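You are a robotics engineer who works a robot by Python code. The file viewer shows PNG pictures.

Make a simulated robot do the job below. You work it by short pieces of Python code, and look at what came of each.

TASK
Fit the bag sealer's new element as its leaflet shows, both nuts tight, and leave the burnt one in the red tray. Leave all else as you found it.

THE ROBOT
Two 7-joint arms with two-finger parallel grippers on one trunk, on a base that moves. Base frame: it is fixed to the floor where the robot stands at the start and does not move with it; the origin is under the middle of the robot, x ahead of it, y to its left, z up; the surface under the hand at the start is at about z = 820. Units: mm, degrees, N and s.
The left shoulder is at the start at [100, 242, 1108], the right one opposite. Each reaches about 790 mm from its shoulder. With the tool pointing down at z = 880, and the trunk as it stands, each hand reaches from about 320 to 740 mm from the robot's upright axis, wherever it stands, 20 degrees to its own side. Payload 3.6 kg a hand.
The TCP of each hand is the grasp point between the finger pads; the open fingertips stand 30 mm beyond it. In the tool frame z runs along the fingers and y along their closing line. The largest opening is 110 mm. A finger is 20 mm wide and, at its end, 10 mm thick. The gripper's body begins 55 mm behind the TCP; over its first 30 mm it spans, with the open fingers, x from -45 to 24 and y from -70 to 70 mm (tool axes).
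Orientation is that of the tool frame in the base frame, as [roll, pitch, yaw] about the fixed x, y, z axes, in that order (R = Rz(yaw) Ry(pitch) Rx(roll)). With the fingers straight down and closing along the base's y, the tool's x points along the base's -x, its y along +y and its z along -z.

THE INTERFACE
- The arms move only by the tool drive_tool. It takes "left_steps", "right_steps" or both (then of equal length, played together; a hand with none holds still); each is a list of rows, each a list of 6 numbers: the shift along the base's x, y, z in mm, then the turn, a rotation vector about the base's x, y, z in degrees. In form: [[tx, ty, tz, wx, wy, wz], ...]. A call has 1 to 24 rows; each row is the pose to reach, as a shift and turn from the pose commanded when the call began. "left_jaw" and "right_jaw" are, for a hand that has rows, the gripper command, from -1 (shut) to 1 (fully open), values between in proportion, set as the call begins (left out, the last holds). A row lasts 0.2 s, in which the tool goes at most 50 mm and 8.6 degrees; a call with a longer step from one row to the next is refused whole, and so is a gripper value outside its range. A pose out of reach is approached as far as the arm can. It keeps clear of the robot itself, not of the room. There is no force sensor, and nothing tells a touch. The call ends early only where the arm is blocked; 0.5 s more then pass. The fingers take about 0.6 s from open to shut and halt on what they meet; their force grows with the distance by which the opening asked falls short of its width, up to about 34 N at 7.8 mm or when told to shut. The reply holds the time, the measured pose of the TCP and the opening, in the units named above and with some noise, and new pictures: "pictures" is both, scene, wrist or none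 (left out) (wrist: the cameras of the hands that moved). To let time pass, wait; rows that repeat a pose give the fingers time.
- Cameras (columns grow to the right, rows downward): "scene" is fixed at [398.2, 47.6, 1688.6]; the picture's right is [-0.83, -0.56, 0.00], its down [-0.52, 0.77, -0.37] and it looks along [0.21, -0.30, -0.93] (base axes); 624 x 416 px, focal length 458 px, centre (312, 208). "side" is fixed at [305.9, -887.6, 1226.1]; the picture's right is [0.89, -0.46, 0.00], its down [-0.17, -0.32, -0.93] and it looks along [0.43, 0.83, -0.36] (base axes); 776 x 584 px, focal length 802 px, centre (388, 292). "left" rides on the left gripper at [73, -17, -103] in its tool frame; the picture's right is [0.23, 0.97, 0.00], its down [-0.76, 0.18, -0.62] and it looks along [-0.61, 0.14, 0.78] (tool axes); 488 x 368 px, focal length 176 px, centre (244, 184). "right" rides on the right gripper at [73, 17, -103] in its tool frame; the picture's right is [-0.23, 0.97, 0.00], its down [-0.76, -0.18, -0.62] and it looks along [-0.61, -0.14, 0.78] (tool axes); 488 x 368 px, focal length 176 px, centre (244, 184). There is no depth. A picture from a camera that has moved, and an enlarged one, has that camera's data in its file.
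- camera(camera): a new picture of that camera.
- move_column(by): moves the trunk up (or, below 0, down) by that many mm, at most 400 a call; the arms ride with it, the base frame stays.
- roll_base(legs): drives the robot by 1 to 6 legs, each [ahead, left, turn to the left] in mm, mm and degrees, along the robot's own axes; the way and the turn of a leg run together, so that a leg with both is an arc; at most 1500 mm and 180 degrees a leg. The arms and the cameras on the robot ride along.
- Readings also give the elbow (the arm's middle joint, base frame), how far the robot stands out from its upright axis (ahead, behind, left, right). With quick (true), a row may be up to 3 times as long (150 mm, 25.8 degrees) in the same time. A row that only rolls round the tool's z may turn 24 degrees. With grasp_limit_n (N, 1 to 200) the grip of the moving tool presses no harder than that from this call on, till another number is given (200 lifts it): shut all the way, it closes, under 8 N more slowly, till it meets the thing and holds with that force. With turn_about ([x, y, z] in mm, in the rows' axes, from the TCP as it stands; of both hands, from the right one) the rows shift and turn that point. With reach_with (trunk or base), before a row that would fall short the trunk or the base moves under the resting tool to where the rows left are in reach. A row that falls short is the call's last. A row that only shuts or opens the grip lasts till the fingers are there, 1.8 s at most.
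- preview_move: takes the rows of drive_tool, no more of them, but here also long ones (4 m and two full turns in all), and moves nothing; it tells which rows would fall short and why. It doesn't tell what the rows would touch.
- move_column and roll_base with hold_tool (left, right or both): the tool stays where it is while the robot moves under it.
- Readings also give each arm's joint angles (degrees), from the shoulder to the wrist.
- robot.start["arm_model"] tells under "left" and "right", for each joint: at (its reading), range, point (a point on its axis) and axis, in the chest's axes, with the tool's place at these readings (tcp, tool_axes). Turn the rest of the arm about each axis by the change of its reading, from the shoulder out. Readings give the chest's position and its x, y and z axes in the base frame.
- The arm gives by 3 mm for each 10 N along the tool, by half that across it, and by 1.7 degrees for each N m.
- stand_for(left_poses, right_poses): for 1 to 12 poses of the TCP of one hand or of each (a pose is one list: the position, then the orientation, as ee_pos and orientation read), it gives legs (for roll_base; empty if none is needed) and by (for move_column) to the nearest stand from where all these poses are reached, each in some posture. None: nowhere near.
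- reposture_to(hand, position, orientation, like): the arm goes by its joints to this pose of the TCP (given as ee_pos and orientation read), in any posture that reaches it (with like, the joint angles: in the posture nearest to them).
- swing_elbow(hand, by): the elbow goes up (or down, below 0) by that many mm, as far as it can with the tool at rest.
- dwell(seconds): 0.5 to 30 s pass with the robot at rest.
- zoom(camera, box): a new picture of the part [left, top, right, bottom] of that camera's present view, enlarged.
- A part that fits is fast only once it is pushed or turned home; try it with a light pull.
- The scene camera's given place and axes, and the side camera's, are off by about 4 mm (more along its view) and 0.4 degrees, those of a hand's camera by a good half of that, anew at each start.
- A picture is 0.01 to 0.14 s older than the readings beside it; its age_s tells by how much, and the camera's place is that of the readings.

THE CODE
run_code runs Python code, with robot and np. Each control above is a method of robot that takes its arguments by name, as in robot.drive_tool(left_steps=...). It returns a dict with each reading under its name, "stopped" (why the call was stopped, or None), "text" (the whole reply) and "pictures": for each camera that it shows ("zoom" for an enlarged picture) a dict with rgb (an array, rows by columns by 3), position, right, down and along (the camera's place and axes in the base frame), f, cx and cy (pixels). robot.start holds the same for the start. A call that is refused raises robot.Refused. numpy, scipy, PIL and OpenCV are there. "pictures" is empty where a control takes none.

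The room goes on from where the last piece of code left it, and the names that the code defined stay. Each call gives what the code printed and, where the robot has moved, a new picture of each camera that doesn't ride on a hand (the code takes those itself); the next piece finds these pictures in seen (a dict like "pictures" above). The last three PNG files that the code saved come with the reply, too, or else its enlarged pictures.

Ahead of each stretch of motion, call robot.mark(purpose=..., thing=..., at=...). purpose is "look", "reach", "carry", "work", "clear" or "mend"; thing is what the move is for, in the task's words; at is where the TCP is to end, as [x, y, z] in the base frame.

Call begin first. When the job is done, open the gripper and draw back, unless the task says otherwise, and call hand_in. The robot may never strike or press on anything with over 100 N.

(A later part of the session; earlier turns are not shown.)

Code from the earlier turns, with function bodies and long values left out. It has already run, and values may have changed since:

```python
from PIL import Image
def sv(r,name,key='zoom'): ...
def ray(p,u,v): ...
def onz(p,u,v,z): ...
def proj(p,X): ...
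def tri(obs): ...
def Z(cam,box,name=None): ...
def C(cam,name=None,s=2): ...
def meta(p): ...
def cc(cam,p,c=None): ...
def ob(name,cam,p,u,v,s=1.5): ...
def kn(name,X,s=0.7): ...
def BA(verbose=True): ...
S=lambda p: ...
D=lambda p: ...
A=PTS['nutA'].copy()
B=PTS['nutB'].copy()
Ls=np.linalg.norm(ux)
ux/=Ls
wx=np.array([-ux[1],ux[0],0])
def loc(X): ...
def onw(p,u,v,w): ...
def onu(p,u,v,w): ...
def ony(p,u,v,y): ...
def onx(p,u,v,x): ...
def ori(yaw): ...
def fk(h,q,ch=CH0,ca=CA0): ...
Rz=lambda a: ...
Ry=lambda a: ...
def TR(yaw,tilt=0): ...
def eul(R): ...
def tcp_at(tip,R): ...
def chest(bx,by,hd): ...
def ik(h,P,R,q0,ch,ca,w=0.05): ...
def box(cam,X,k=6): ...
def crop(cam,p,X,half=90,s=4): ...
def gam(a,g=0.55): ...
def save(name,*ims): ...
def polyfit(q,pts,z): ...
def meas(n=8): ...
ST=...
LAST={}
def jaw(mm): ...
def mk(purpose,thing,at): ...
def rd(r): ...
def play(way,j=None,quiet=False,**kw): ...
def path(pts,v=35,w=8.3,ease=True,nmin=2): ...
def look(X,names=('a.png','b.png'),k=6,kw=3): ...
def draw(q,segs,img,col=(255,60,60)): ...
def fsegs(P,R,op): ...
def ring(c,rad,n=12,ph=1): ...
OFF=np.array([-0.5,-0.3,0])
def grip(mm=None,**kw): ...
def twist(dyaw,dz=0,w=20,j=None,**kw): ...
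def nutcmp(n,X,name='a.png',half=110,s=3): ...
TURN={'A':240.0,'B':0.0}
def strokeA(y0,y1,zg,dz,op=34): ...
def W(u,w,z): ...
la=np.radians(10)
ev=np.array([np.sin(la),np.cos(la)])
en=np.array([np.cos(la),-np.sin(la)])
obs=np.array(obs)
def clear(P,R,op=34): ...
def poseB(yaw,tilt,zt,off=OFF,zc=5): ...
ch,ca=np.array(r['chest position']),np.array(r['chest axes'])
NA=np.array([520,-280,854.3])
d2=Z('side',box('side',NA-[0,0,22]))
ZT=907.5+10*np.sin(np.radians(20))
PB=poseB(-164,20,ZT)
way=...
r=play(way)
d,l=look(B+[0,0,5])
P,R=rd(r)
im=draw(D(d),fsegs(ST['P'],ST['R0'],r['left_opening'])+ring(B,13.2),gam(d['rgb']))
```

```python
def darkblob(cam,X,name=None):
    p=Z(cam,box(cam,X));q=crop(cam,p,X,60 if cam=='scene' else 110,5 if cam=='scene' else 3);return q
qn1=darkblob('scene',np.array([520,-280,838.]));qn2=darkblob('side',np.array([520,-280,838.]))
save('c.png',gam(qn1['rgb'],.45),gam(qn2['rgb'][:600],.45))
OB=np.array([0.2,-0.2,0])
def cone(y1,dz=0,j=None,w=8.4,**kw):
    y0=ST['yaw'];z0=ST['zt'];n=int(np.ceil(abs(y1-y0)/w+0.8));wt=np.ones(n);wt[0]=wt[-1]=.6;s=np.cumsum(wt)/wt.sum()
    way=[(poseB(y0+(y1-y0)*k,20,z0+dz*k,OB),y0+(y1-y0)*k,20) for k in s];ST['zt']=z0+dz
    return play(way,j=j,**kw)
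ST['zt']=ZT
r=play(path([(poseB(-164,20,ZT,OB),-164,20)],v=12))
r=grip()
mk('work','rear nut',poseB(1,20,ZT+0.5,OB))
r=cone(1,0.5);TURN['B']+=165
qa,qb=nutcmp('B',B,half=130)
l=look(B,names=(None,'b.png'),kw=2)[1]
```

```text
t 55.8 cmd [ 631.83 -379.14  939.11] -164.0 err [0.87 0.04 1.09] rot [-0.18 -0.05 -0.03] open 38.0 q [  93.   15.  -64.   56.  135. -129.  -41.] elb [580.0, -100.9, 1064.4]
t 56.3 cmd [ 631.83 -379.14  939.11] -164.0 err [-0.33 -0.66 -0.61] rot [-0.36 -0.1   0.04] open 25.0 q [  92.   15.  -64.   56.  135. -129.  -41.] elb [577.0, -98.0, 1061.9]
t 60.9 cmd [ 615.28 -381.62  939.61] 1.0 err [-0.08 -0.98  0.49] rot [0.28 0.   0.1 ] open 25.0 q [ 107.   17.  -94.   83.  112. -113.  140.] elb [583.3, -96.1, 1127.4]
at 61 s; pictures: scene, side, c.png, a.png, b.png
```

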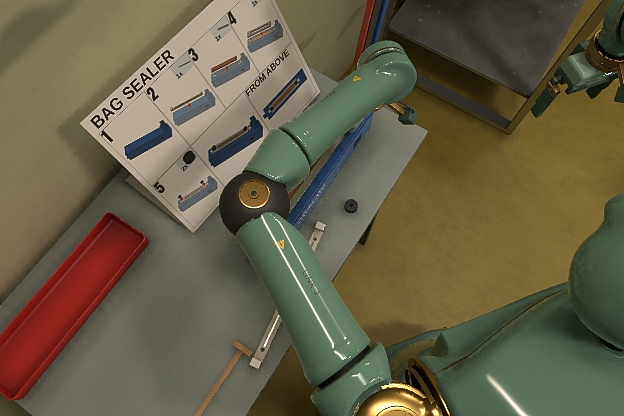

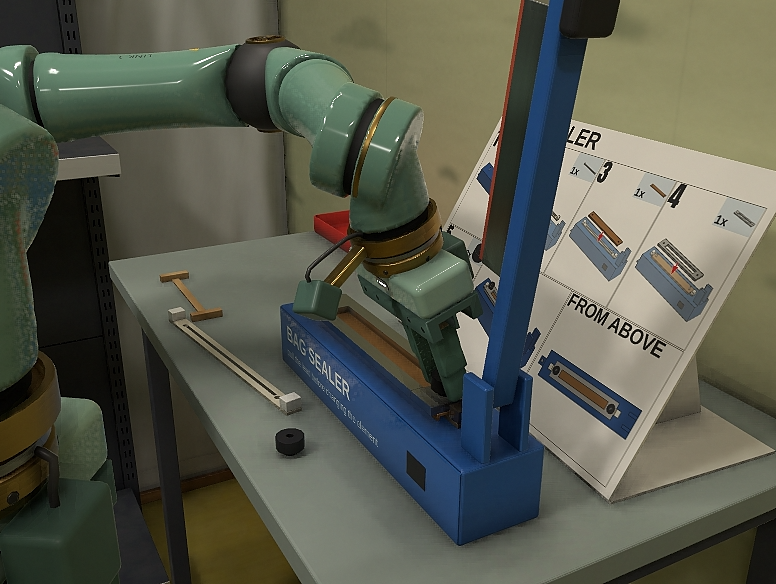

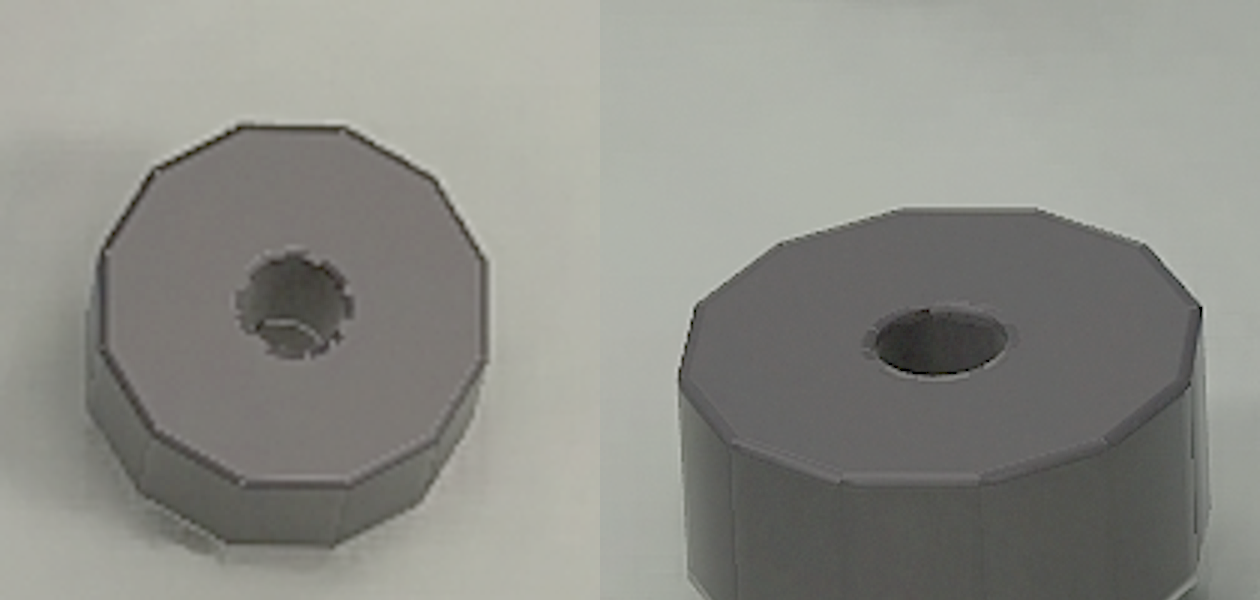

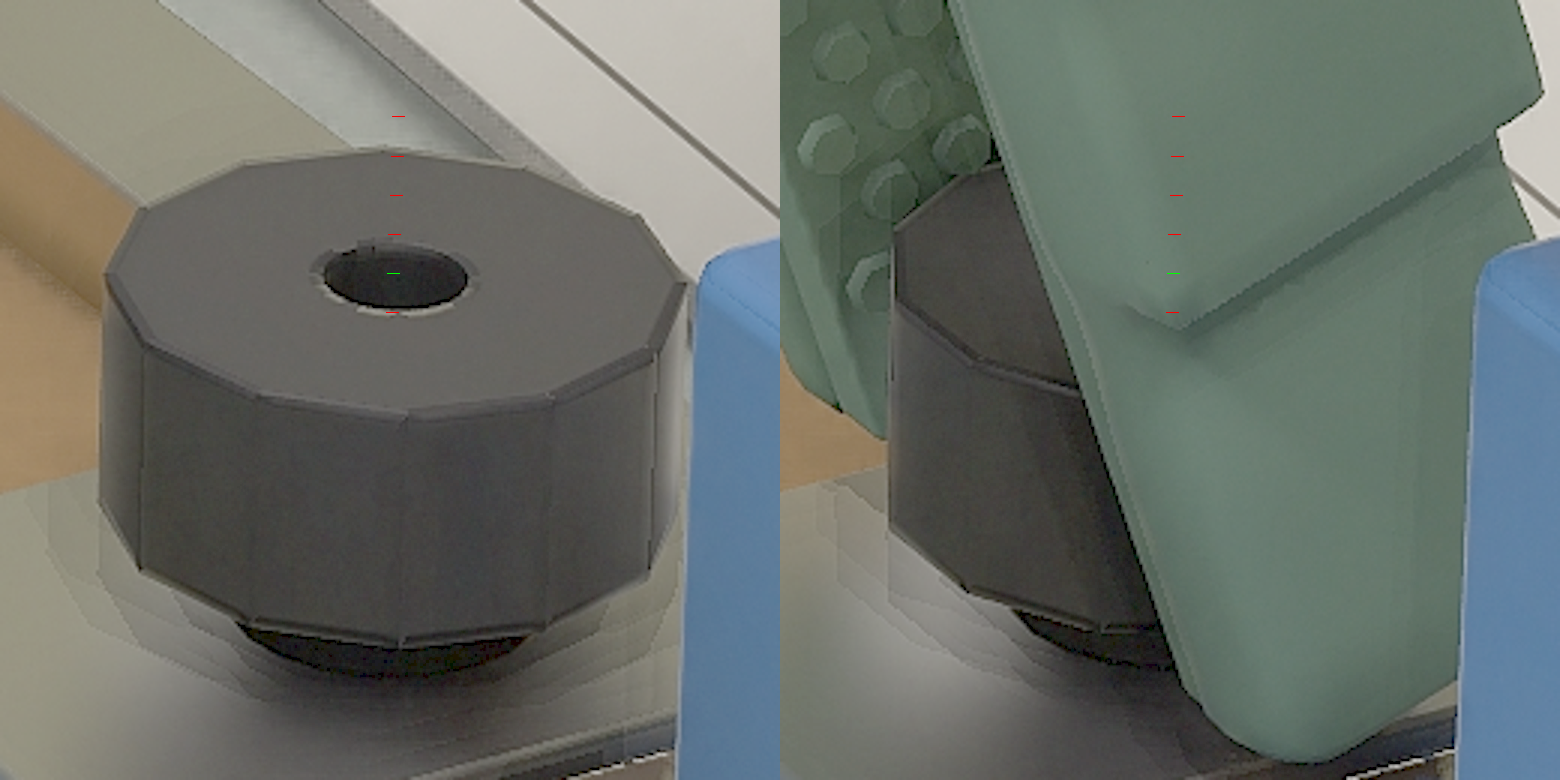

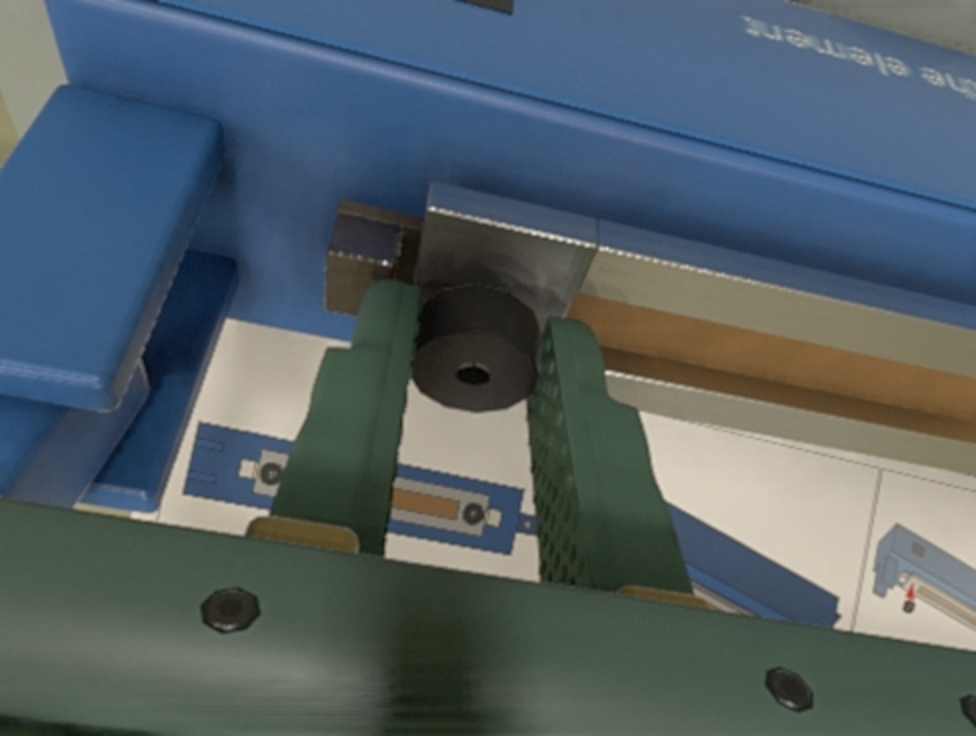

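```python
print('nut A on table',tri([(qn1,294,304),(qn2,340,342)]))
def strokeB(extra=0.0,y0=-179,y1=1):
    grip(34,quiet=True)
    zt=ZT+TURN['B']/360
    r=cone(y0,zt-ST['zt'],quiet=True)
    if r['stopped']: return r
    grip()
    r=cone(y1,(y1-y0)/360+extra);TURN['B']+=y1-y0
    return r
for i in range(3):
    r=strokeB(0.2)
    if r['stopped']: break
qa,qb=nutcmp('B',B,half=130);print(TURN)
```

```text
nut A on table (array([ 520.36, -279.96,  837.16]), [0.11, 0.11])
t 67.0 cmd [ 632.16 -381.32  939.57] -179.0 err [ 0.74 -0.18  0.33] rot [-0.19  0.3  -0.03] open 25.0 q [  94.   10.  -64.   46.  138. -138.  -54.] elb [565.0, -127.4, 1073.3]
t 72.0 cmd [ 615.28 -381.62  940.27] 1.0 err [ 1.22 -1.18  0.43] rot [ 0.1  -0.4   0.43] open 25.0 q [ 108.   17.  -95.   84.  112. -112.  140.] elb [578.8, -97.5, 1133.3]
t 78.2 cmd [ 632.16 -381.32  940.07] -179.0 err [-0.66 -0.88 -0.57] rot [-0.   0.3 -0.2] open 25.2 q [  94.   10.  -64.   46.  139. -138.  -54.] elb [562.8, -127.3, 1073.0]
t 83.1 cmd [ 615.28 -381.62  940.77] 1.0 err [ 0.42 -0.48 -0.67] rot [-0.09 -0.1   0.07] open 25.2 q [ 109.   17.  -96.   84.  112. -111.  140.] elb [580.4, -95.3, 1136.2]
t 89.8 cmd [ 632.16 -381.32  940.57] -179.0 err [ 0.34 -0.08  1.03] rot [-0.01  0.3   0.1 ] open 25.4 q [  94.   10.  -64.   46.  139. -138.  -54.] elb [565.7, -124.6, 1078.7]
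t 94.8 cmd [ 615.28 -381.62  941.27] 1.0 err [ 1.12 -1.38 -0.37] rot [ 0.1  -0.3   0.23] open 25.4 q [ 109.   16.  -96.   83.  112. -111.  140.] elb [579.2, -94.8, 1137.5]
{'A': 1545.0, 'B': 705.0}
at 95 s; pictures: scene, side, a.png
```

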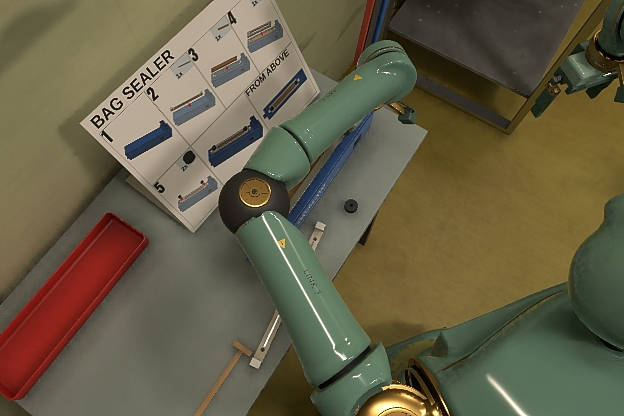

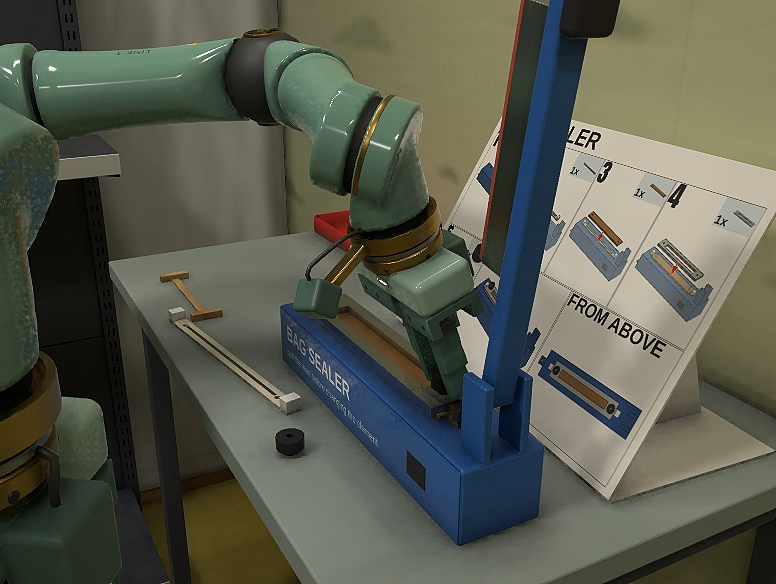

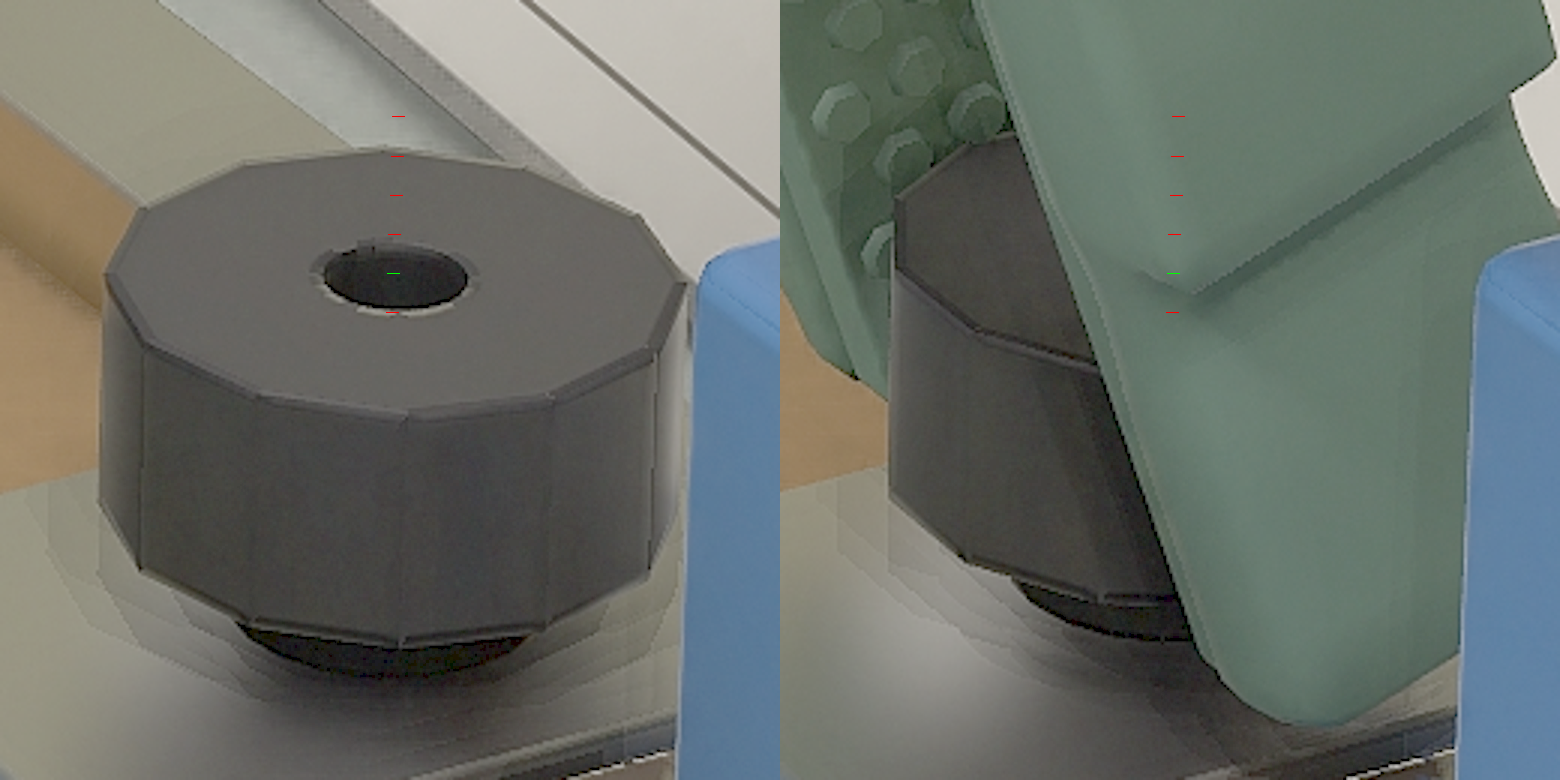

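```python
for e in (0.2,0.2,1.2):
    r=strokeB(e)
    if r['stopped']: break
qa,qb=nutcmp('B',B,half=130);print(TURN)
```

```text
t 100.9 cmd [ 632.16 -381.32  941.07] -179.0 err [-0.56 -1.58 -1.57] rot [-0.   0.2 -0.2] open 25.1 q [  94.   10.  -64.   46.  139. -138.  -54.] elb [568.7, -125.2, 1076.8]
t 105.9 cmd [ 615.28 -381.62  941.77] 1.0 err [ 1.62  0.02 -2.07] rot [-0.09 -0.2   0.27] open 25.1 q [ 109.   17.  -96.   84.  112. -111.  140.] elb [581.0, -97.4, 1138.4]
t 112.1 cmd [ 632.16 -381.32  941.57] -179.0 err [ 0.04 -2.08  0.03] rot [ 0.1  -0.1   0.17] open 25.4 q [  95.   10.  -65.   46.  139. -138.  -54.] elb [563.8, -126.3, 1075.3]
t 117.0 cmd [ 615.28 -381.62  942.27] 1.0 err [ 0.62 -0.38 -1.77] rot [-0.09 -0.   -0.13] open 25.4 q [ 110.   17.  -97.   84.  113. -110.  139.] elb [581.3, -94.3, 1140.7]
t 123.1 cmd [ 632.16 -381.32  942.07] -179.0 err [-1.26 -0.98 -0.87] rot [0.09 0.1  0.27] open 24.9 q [  95.   10.  -65.   47.  139. -137.  -54.] elb [563.1, -125.6, 1076.3]
t 128.1 cmd [ 615.28 -381.62  943.77] 1.0 err [ 1.62 -0.48 -1.77] rot [ 0.1  -0.2   0.33] open 24.9 q [ 109.   17.  -97.   84.  113. -110.  139.] elb [578.8, -98.2, 1141.5]
{'A': 1545.0, 'B': 1245.0}
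at 128 s; pictures: scene, side, a.png
```

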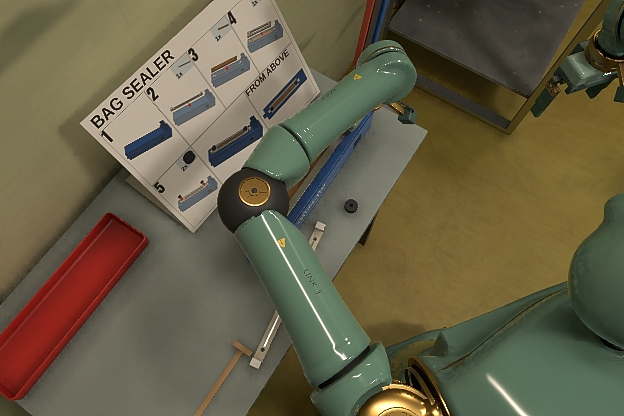

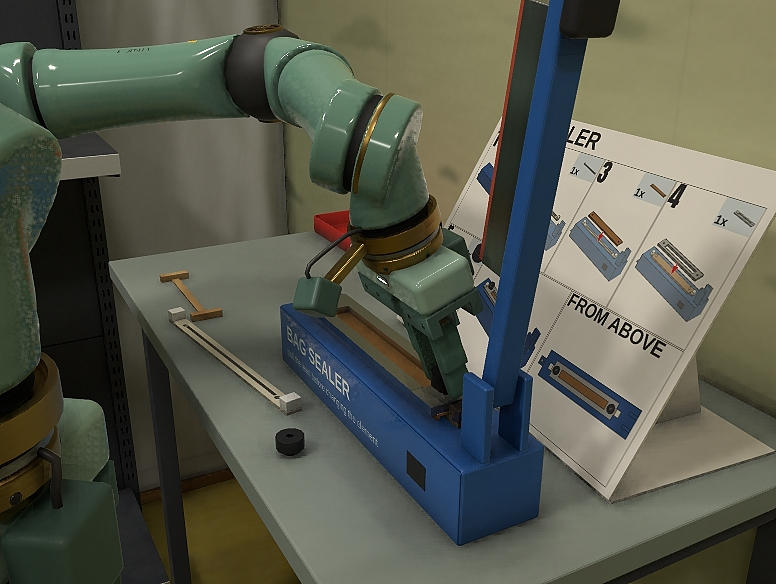

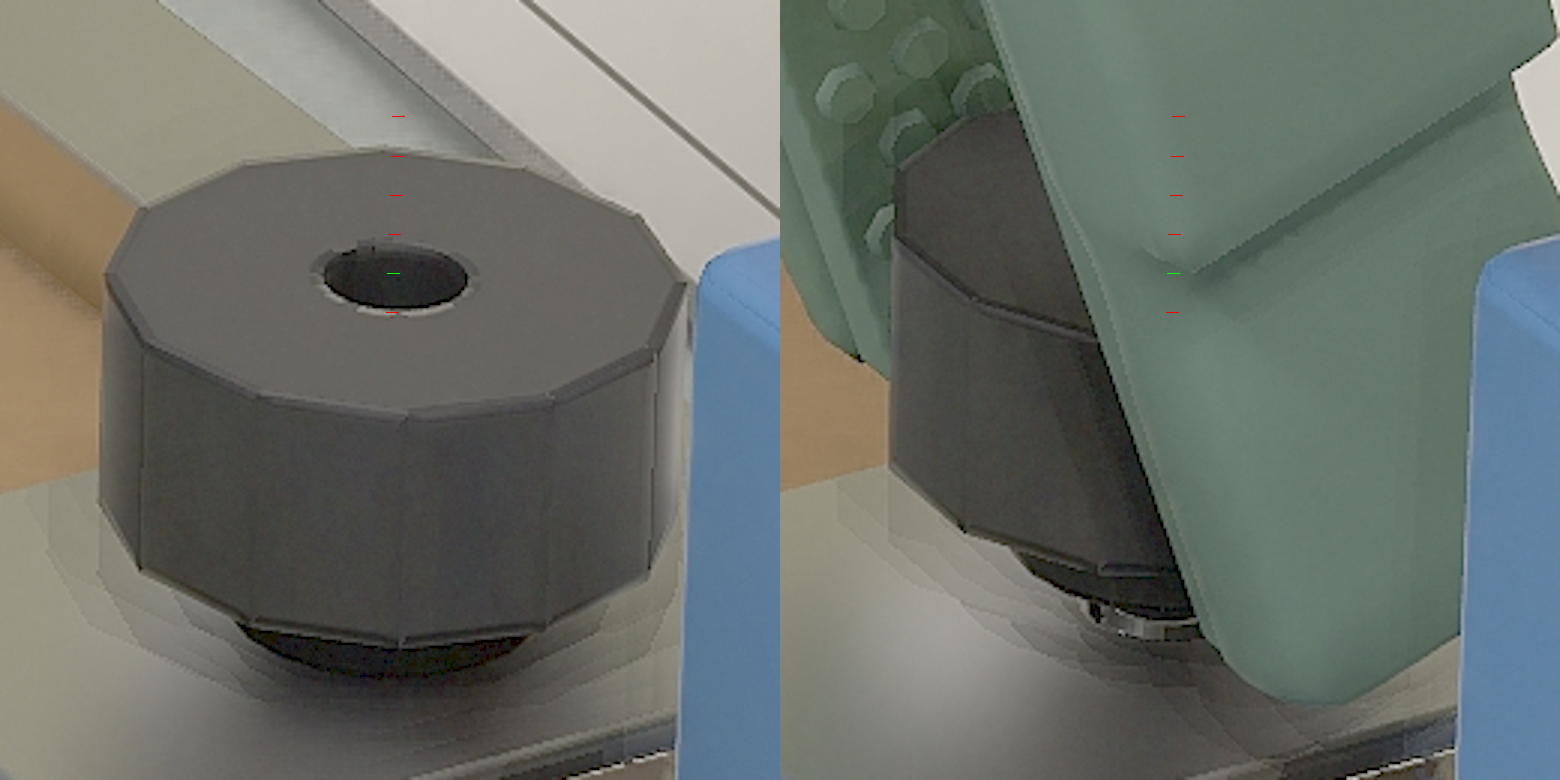

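```python
r=strokeB(1.5)
qa,qb=nutcmp('B',B,half=130);print(TURN)
```

```text
t 134.3 cmd [ 632.16 -381.32  942.57] -179.0 err [-0.36 -0.68 -0.27] rot [-0.19  0.2   0.07] open 25.3 q [  95.   10.  -65.   46.  140. -137.  -55.] elb [565.8, -125.5, 1078.1]
t 139.4 cmd [ 615.28 -381.62  944.57] 1.0 err [-0.08 -0.48 -2.67] rot [ 0.19 -0.2   0.17] open 25.3 q [ 110.   16.  -98.   84.  113. -109.  139.] elb [581.0, -94.4, 1145.7]
{'A': 1545.0, 'B': 1425.0}
at 139 s; pictures: scene, side, a.png
```

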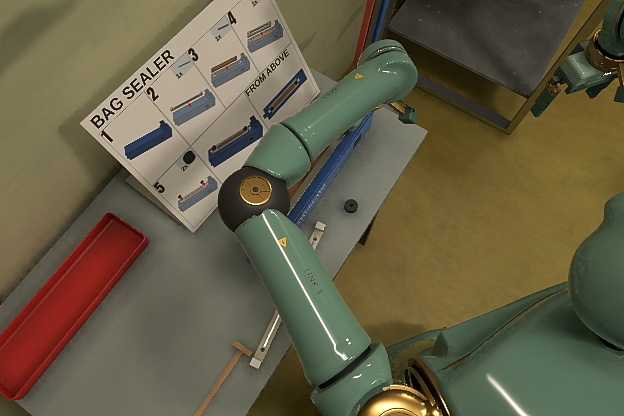

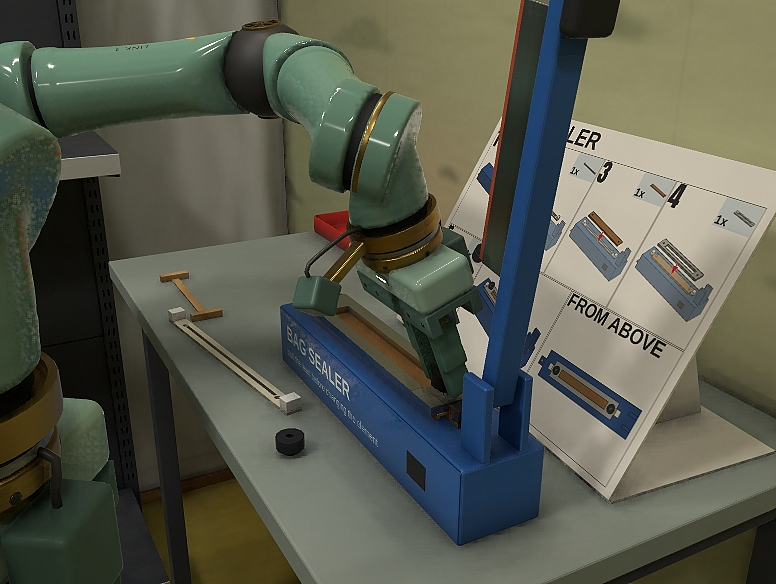

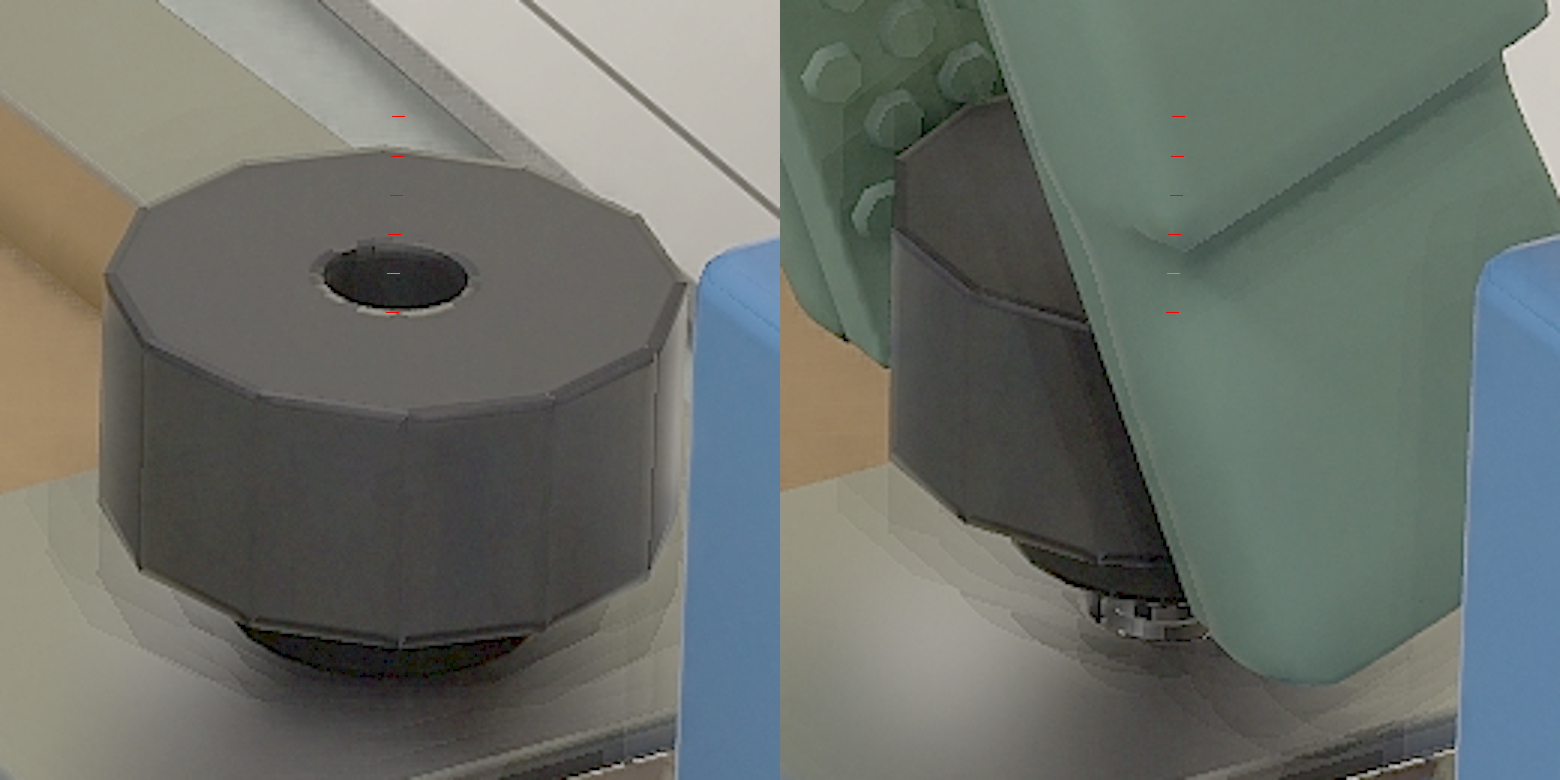

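```python
r=strokeB(1.7,-149,-14)
qa,qb=nutcmp('B',B,half=130);print(TURN,ST['zt'])
```

```text
t 145.0 cmd [ 630.95 -377.12  943.07] -149.0 err [-0.05 -0.78  0.23] rot [-0.08 -0.05 -0.17] open 25.1 q [  92.   20.  -66.   63.  132. -120.  -30.] elb [583.6, -78.8, 1065.5]
t 148.9 cmd [ 615.53 -379.43  945.14] -14.0 err [-0.63  0.23 -0.34] rot [ 0.07 -0.12  0.33] open 25.1 q [ 107.   21.  -94.   88.  108. -107.  124.] elb [591.0, -75.7, 1129.6]
{'A': 1545.0, 'B': 1560.0} 916.9535347665901
at 149 s; pictures: scene, side, a.png
```

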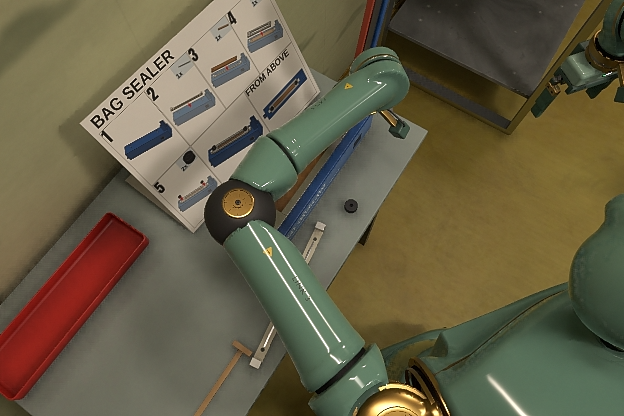

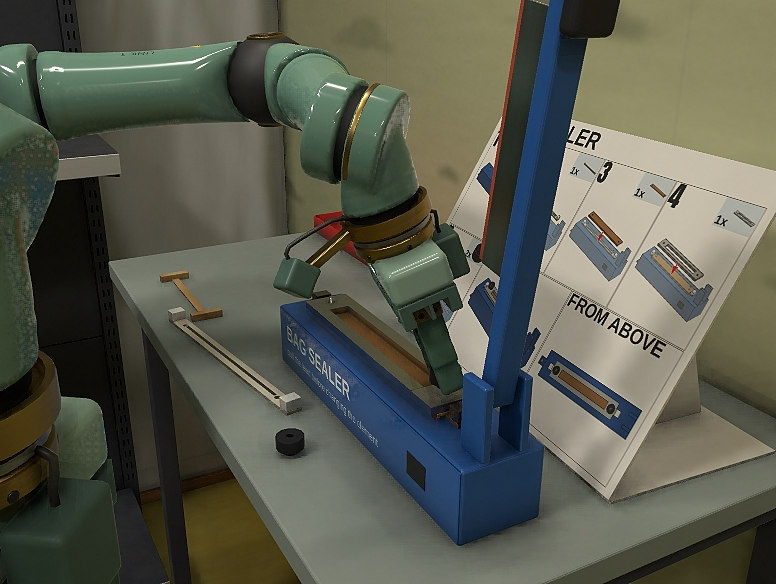

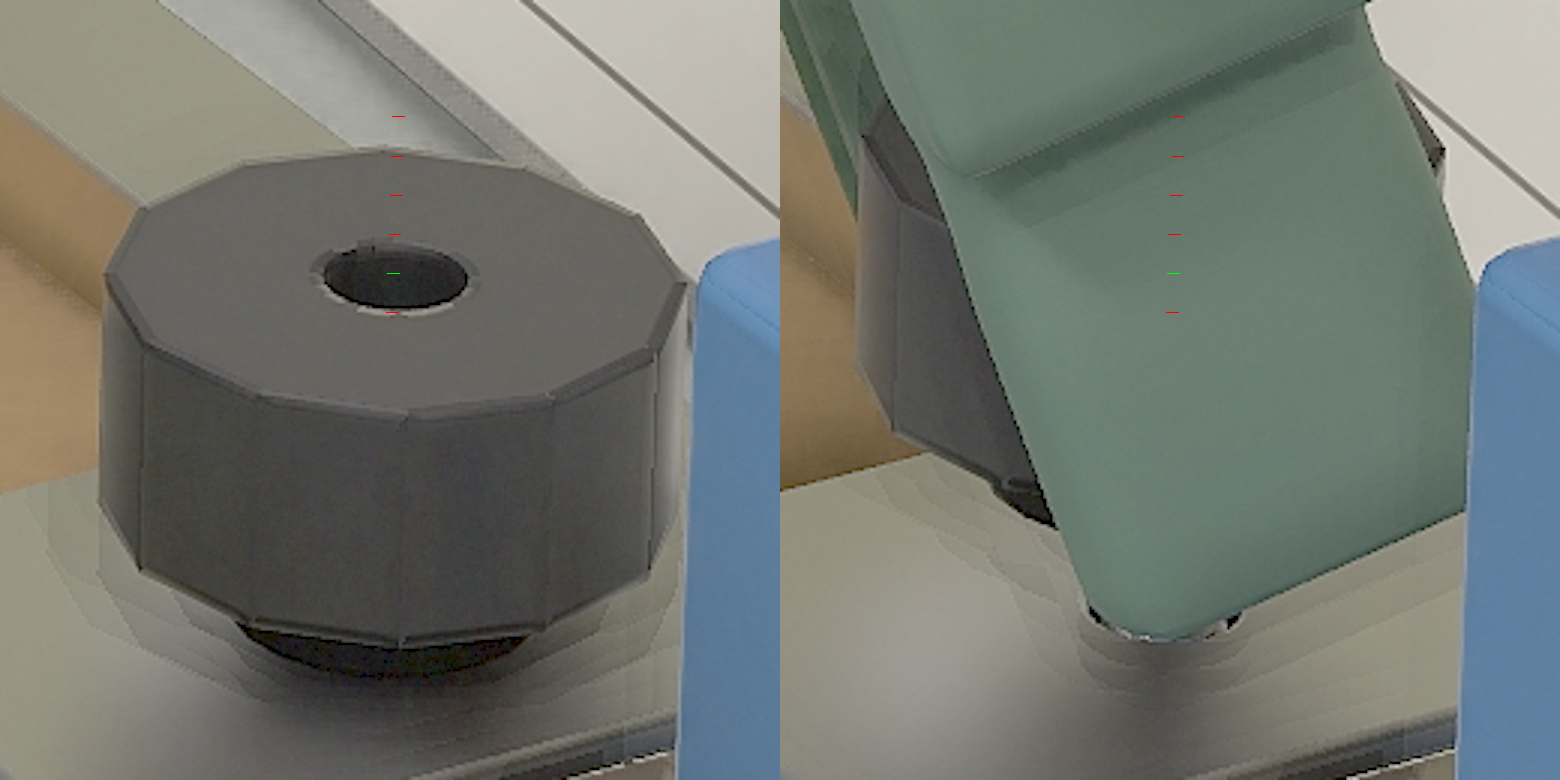

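```python
def nutpose(xy,yaw,ztcp):
    R=TR(yaw,20);P=poseB(yaw,20,0,np.zeros(3));P=P-[B[0],B[1],0]+[xy[0],xy[1],0];P[2]=ztcp;return P
PNB=nutpose((520,-345),-59,853.9)
mk('carry','rear nut',PNB)
P=ST['P'].copy()
way=path([(P+[0,0.5,8],-14,20),(P+[-14,5,17],-18,20),([545,-348,945],-42,20),(PNB+[2,0,30],-59,20),(PNB+[0,0,7],-59,20)],v=30)+[(PNB+[0,0,2.5],-59,20),(PNB,-59,20)]
print(min(clear(P,TR(y,t),26)[1] for P,y,t in way),len(way))
r=play(way)
d,l=look(np.array([520,-345,832.]))
```

```text
20.0 11
t 151.3 cmd [ 515.65 -337.76  853.9 ] -59 err [-1.35  0.66  0.4 ] rot [-0.01  0.21  0.23] open 25.1 q [ 90.  31. -89. 115.  88. -95.  91.] elb [598.9, -18.0, 1042.9]
at 151 s; pictures: scene, side, a.png, b.png
```

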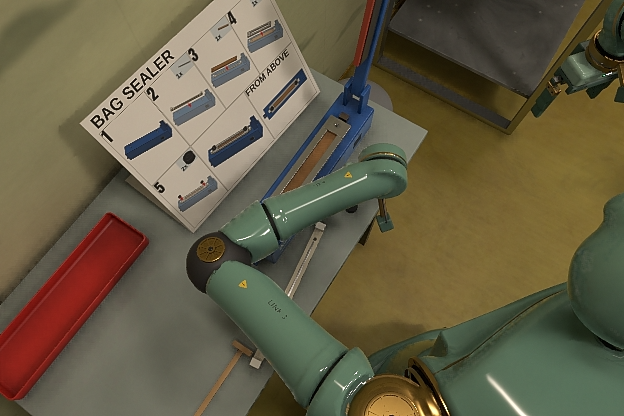

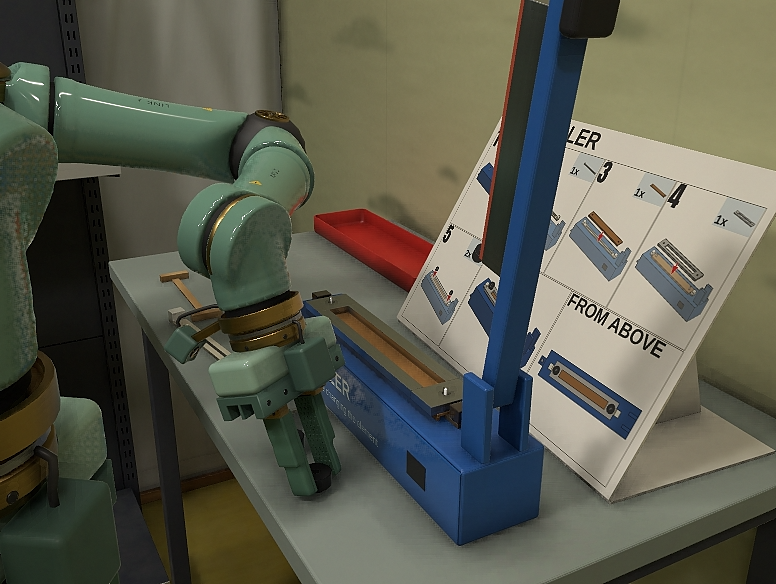

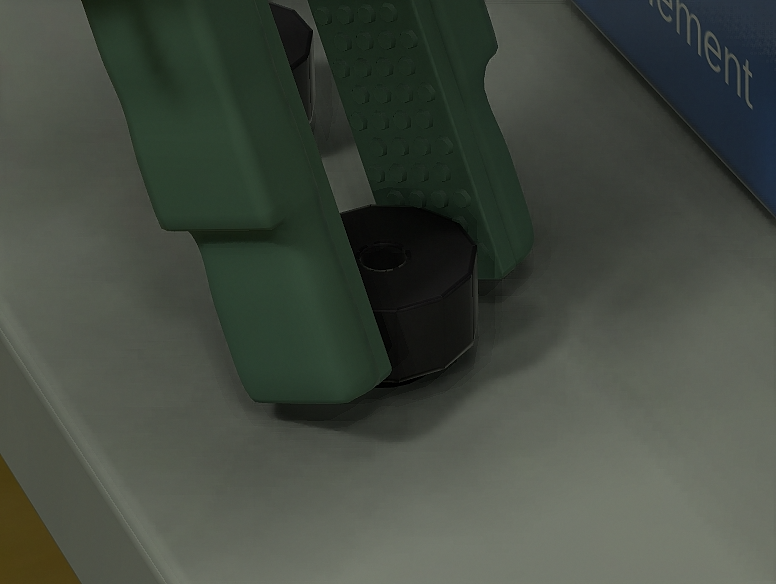

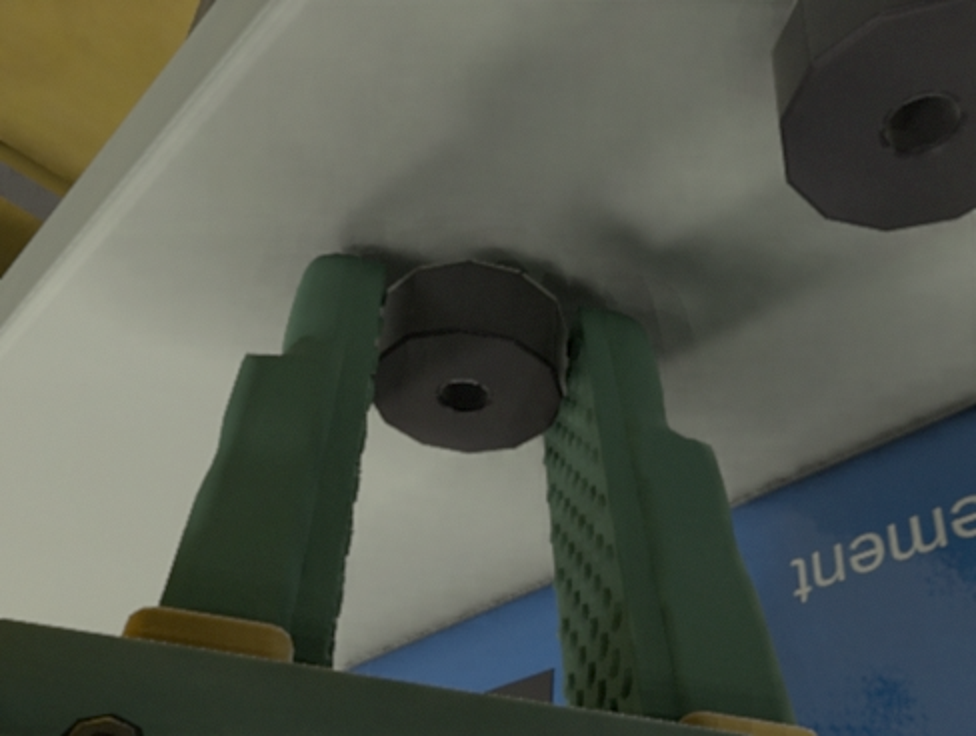

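```python
SA=np.array([A[0],A[1],909.]);SB=np.array([B[0],B[1],909.])
qs=[crop('side',Z('side',box('side',X)),X,60,5) for X in (SA,SB)]+[crop('scene',Z('scene',box('scene',SB)),SB,60,5)]
save('c.png',*[gam(q['rgb'],.7) for q in qs]); QS0=qs
FR0={n:Z('side',box('side',X)) for n,X in (('A',SA),('B',SB))}
mk('clear','rear nut',PNB+[0,0,30])
r=grip(38,quiet=True)
YS=-90+np.degrees(np.arctan2(wx[1],wx[0]));print(YS)
MID=W(Ls/2,0,0)
PF=MID+[0,0,927.8]
mk('reach','steel frame',PF)
r=play(path([(PNB+[-1,2,28],-59,20),([528,-325,945],-70,12),([590,-280,968],-86,2),(PF+[0,0,27],YS,0),(PF+[0,0,16],YS,0)],v=32)[:2],quiet=True) if False else None
way=path([(PNB+[-1,2,28],-59,20),([528,-325,945],-70,12),([590,-280,968],-86,2),(PF+[0,0,27],YS,0),(PF+[0,0,16],YS,0)],v=32)
r=play(way,j=jaw(60))
d,l=look(MID+[0,0,910],k=4,kw=2)
```

```text
-88.97667864264224
t 154.1 cmd [ 621.47 -266.8   943.8 ] -89.0 err [-0.57  1.2  -0.6 ] rot [ 0.   -0.1   0.08] open 60.3 q [ 101.   39.  -83.   98.  129. -119.   45.] elb [611.1, 24.4, 1104.1]
at 154 s; pictures: scene, side, c.png, a.png, b.png
```

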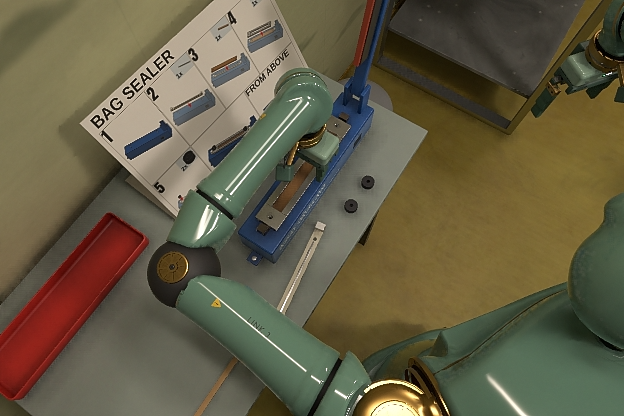

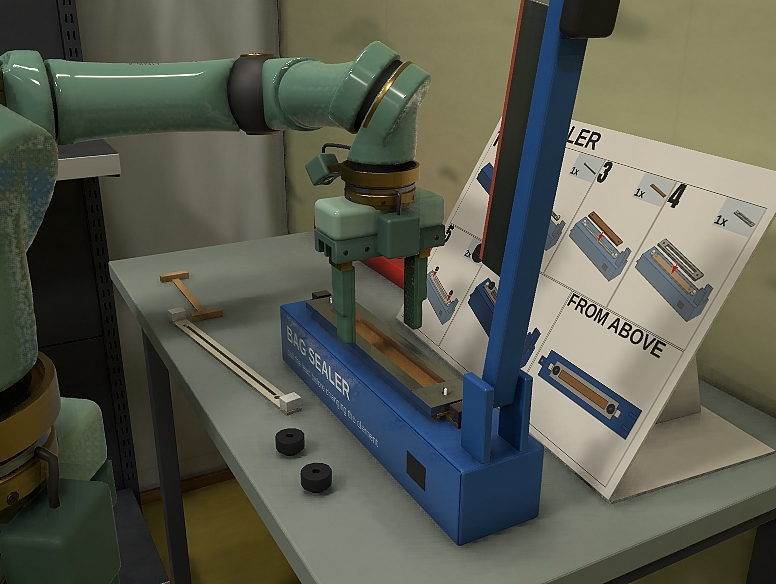

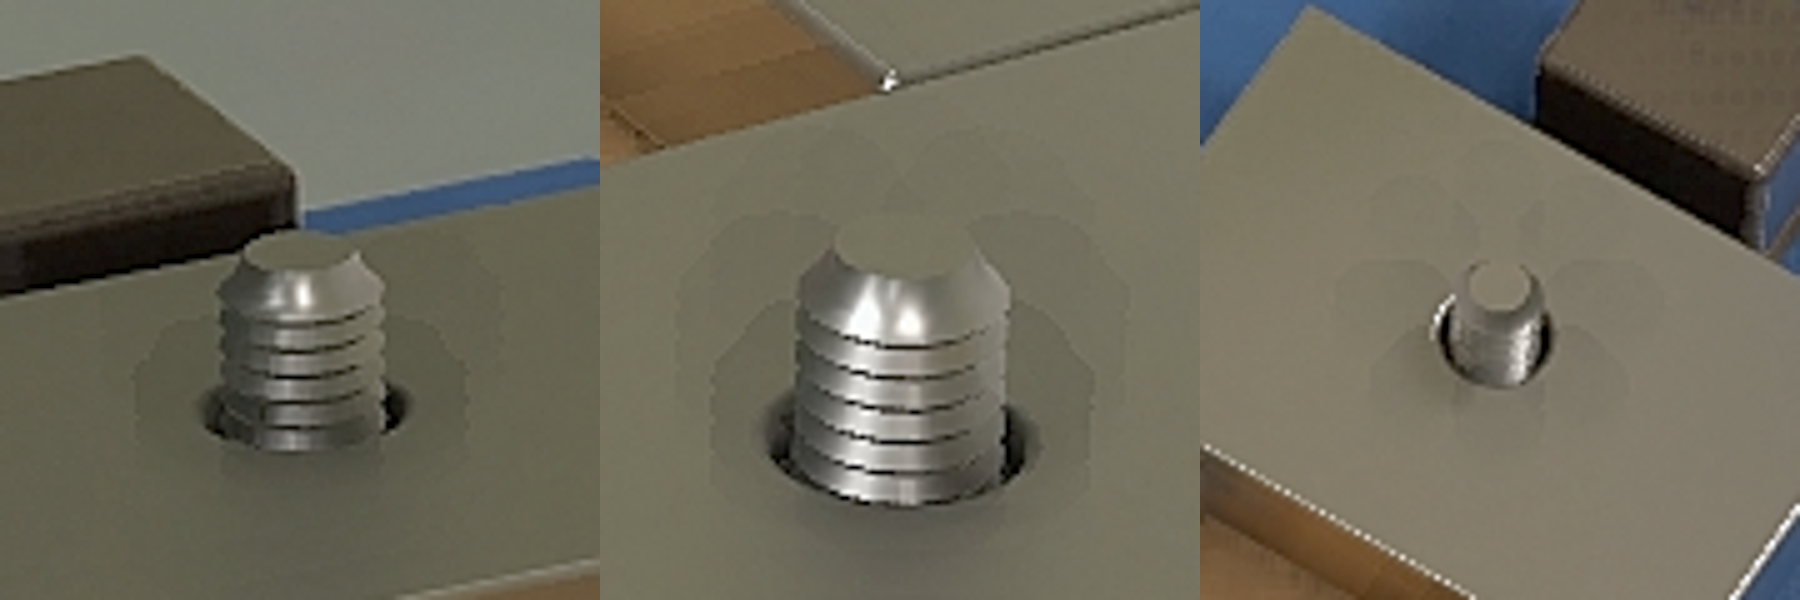

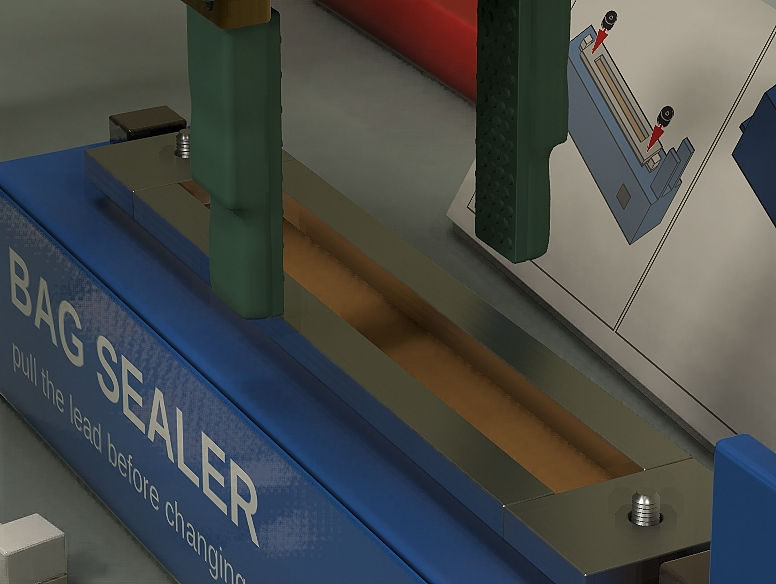

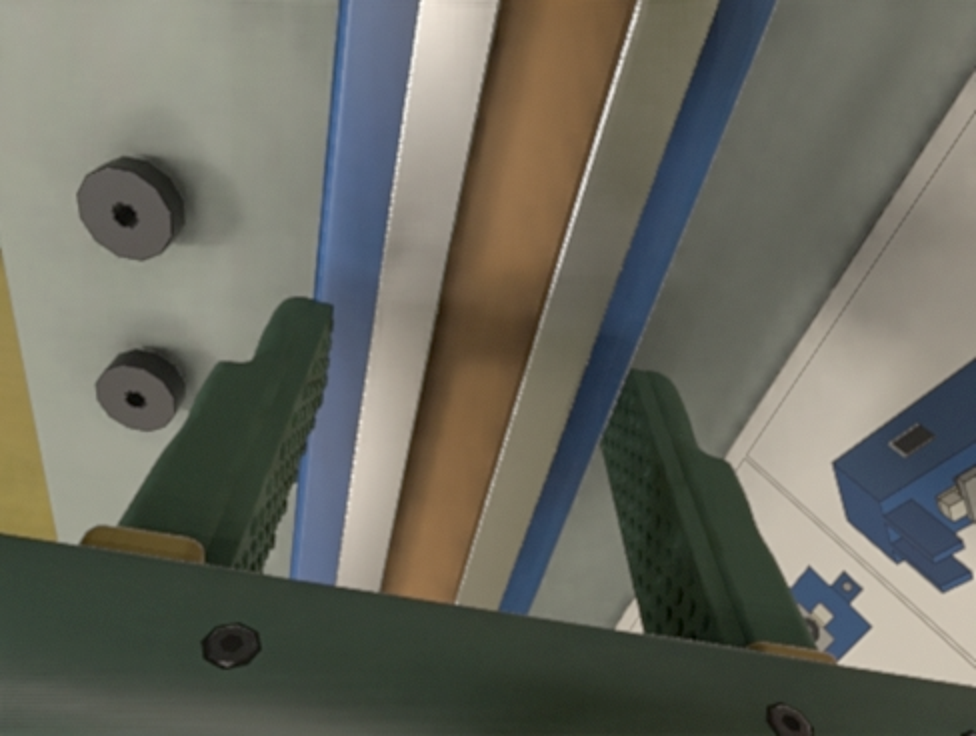

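```python
qA=crop('scene',Z('scene',box('scene',SA)),SA,60,5)
print('studB top',tri([(QS0[1],308,246),(QS0[2],299,285)]))
print('studA top on A',onu(QS0[0],300,249,0), 'hole dia',np.linalg.norm(onz(QS0[1],168,440,904.6)-onz(QS0[1],432,440,904.6)),'hole ctr',onz(QS0[1],300,442,904.6),onz(QS0[0],305,412,904.6))
r=play(path([(PF,YS,0)],v=10))
r=grip()
GF={n:Z('side',box('side',X)) for n,X in (('A',SA),('B',SB))}
GF['sA']=Z('scene',box('scene',SA));GF['sB']=Z('scene',box('scene',SB));GF['l']=C('left')
mk('carry','steel frame',[700,90,851.3])
r=play([(PF+[0,0,z],YS,0) for z in (2,6,12,19,24)])
qq=[crop('side',Z('side',box('side',X)),X+[0,0,8],150,2) for X in (SA,SB)]
save('a.png',*[gam(q['rgb'],.7) for q in qq])
qq2=[crop('scene',Z('scene',box('scene',X)),X+[0,0,8],100,3) for X in (SA,SB)]
save('b.png',*[gam(q['rgb'],.7) for q in qq2],gam(qA['rgb'],.7))
```

```text
studB top (array([ 623.71, -381.25,  910.6 ]), [0.03, 0.03])
studA top on A [ 619.5  -152.32  910.9 ] hole dia 7.341739515977399 hole ctr [ 623.58 -381.43  904.6 ] [ 619.59 -152.19  904.6 ]
t 155.0 cmd [ 621.47 -266.8   927.8 ] -89.0 err [-0.27 -0.4   0.1 ] rot [ 0.   -0.2   0.08] open 60.3 q [  99.   39.  -83.   97.  127. -117.   44.] elb [609.9, 21.4, 1094.6]
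t 156.0 cmd [ 621.47 -266.8   927.8 ] -89.0 err [-0.07 -0.1   0.4 ] rot [ 0.   -0.1   0.08] open 47.5 q [  99.   39.  -82.   97.  127. -117.   44.] elb [609.9, 21.4, 1094.6]
t 157.5 cmd [ 621.47 -266.8   951.8 ] -89.0 err [ 1.83 -1.3  -0.4 ] rot [ 0.   -0.1   0.08] open 47.5 q [ 102.   39.  -83.   97.  131. -119.   45.] elb [609.5, 19.0, 1110.6]
at 157 s; pictures: scene, side, a.png, b.png
```

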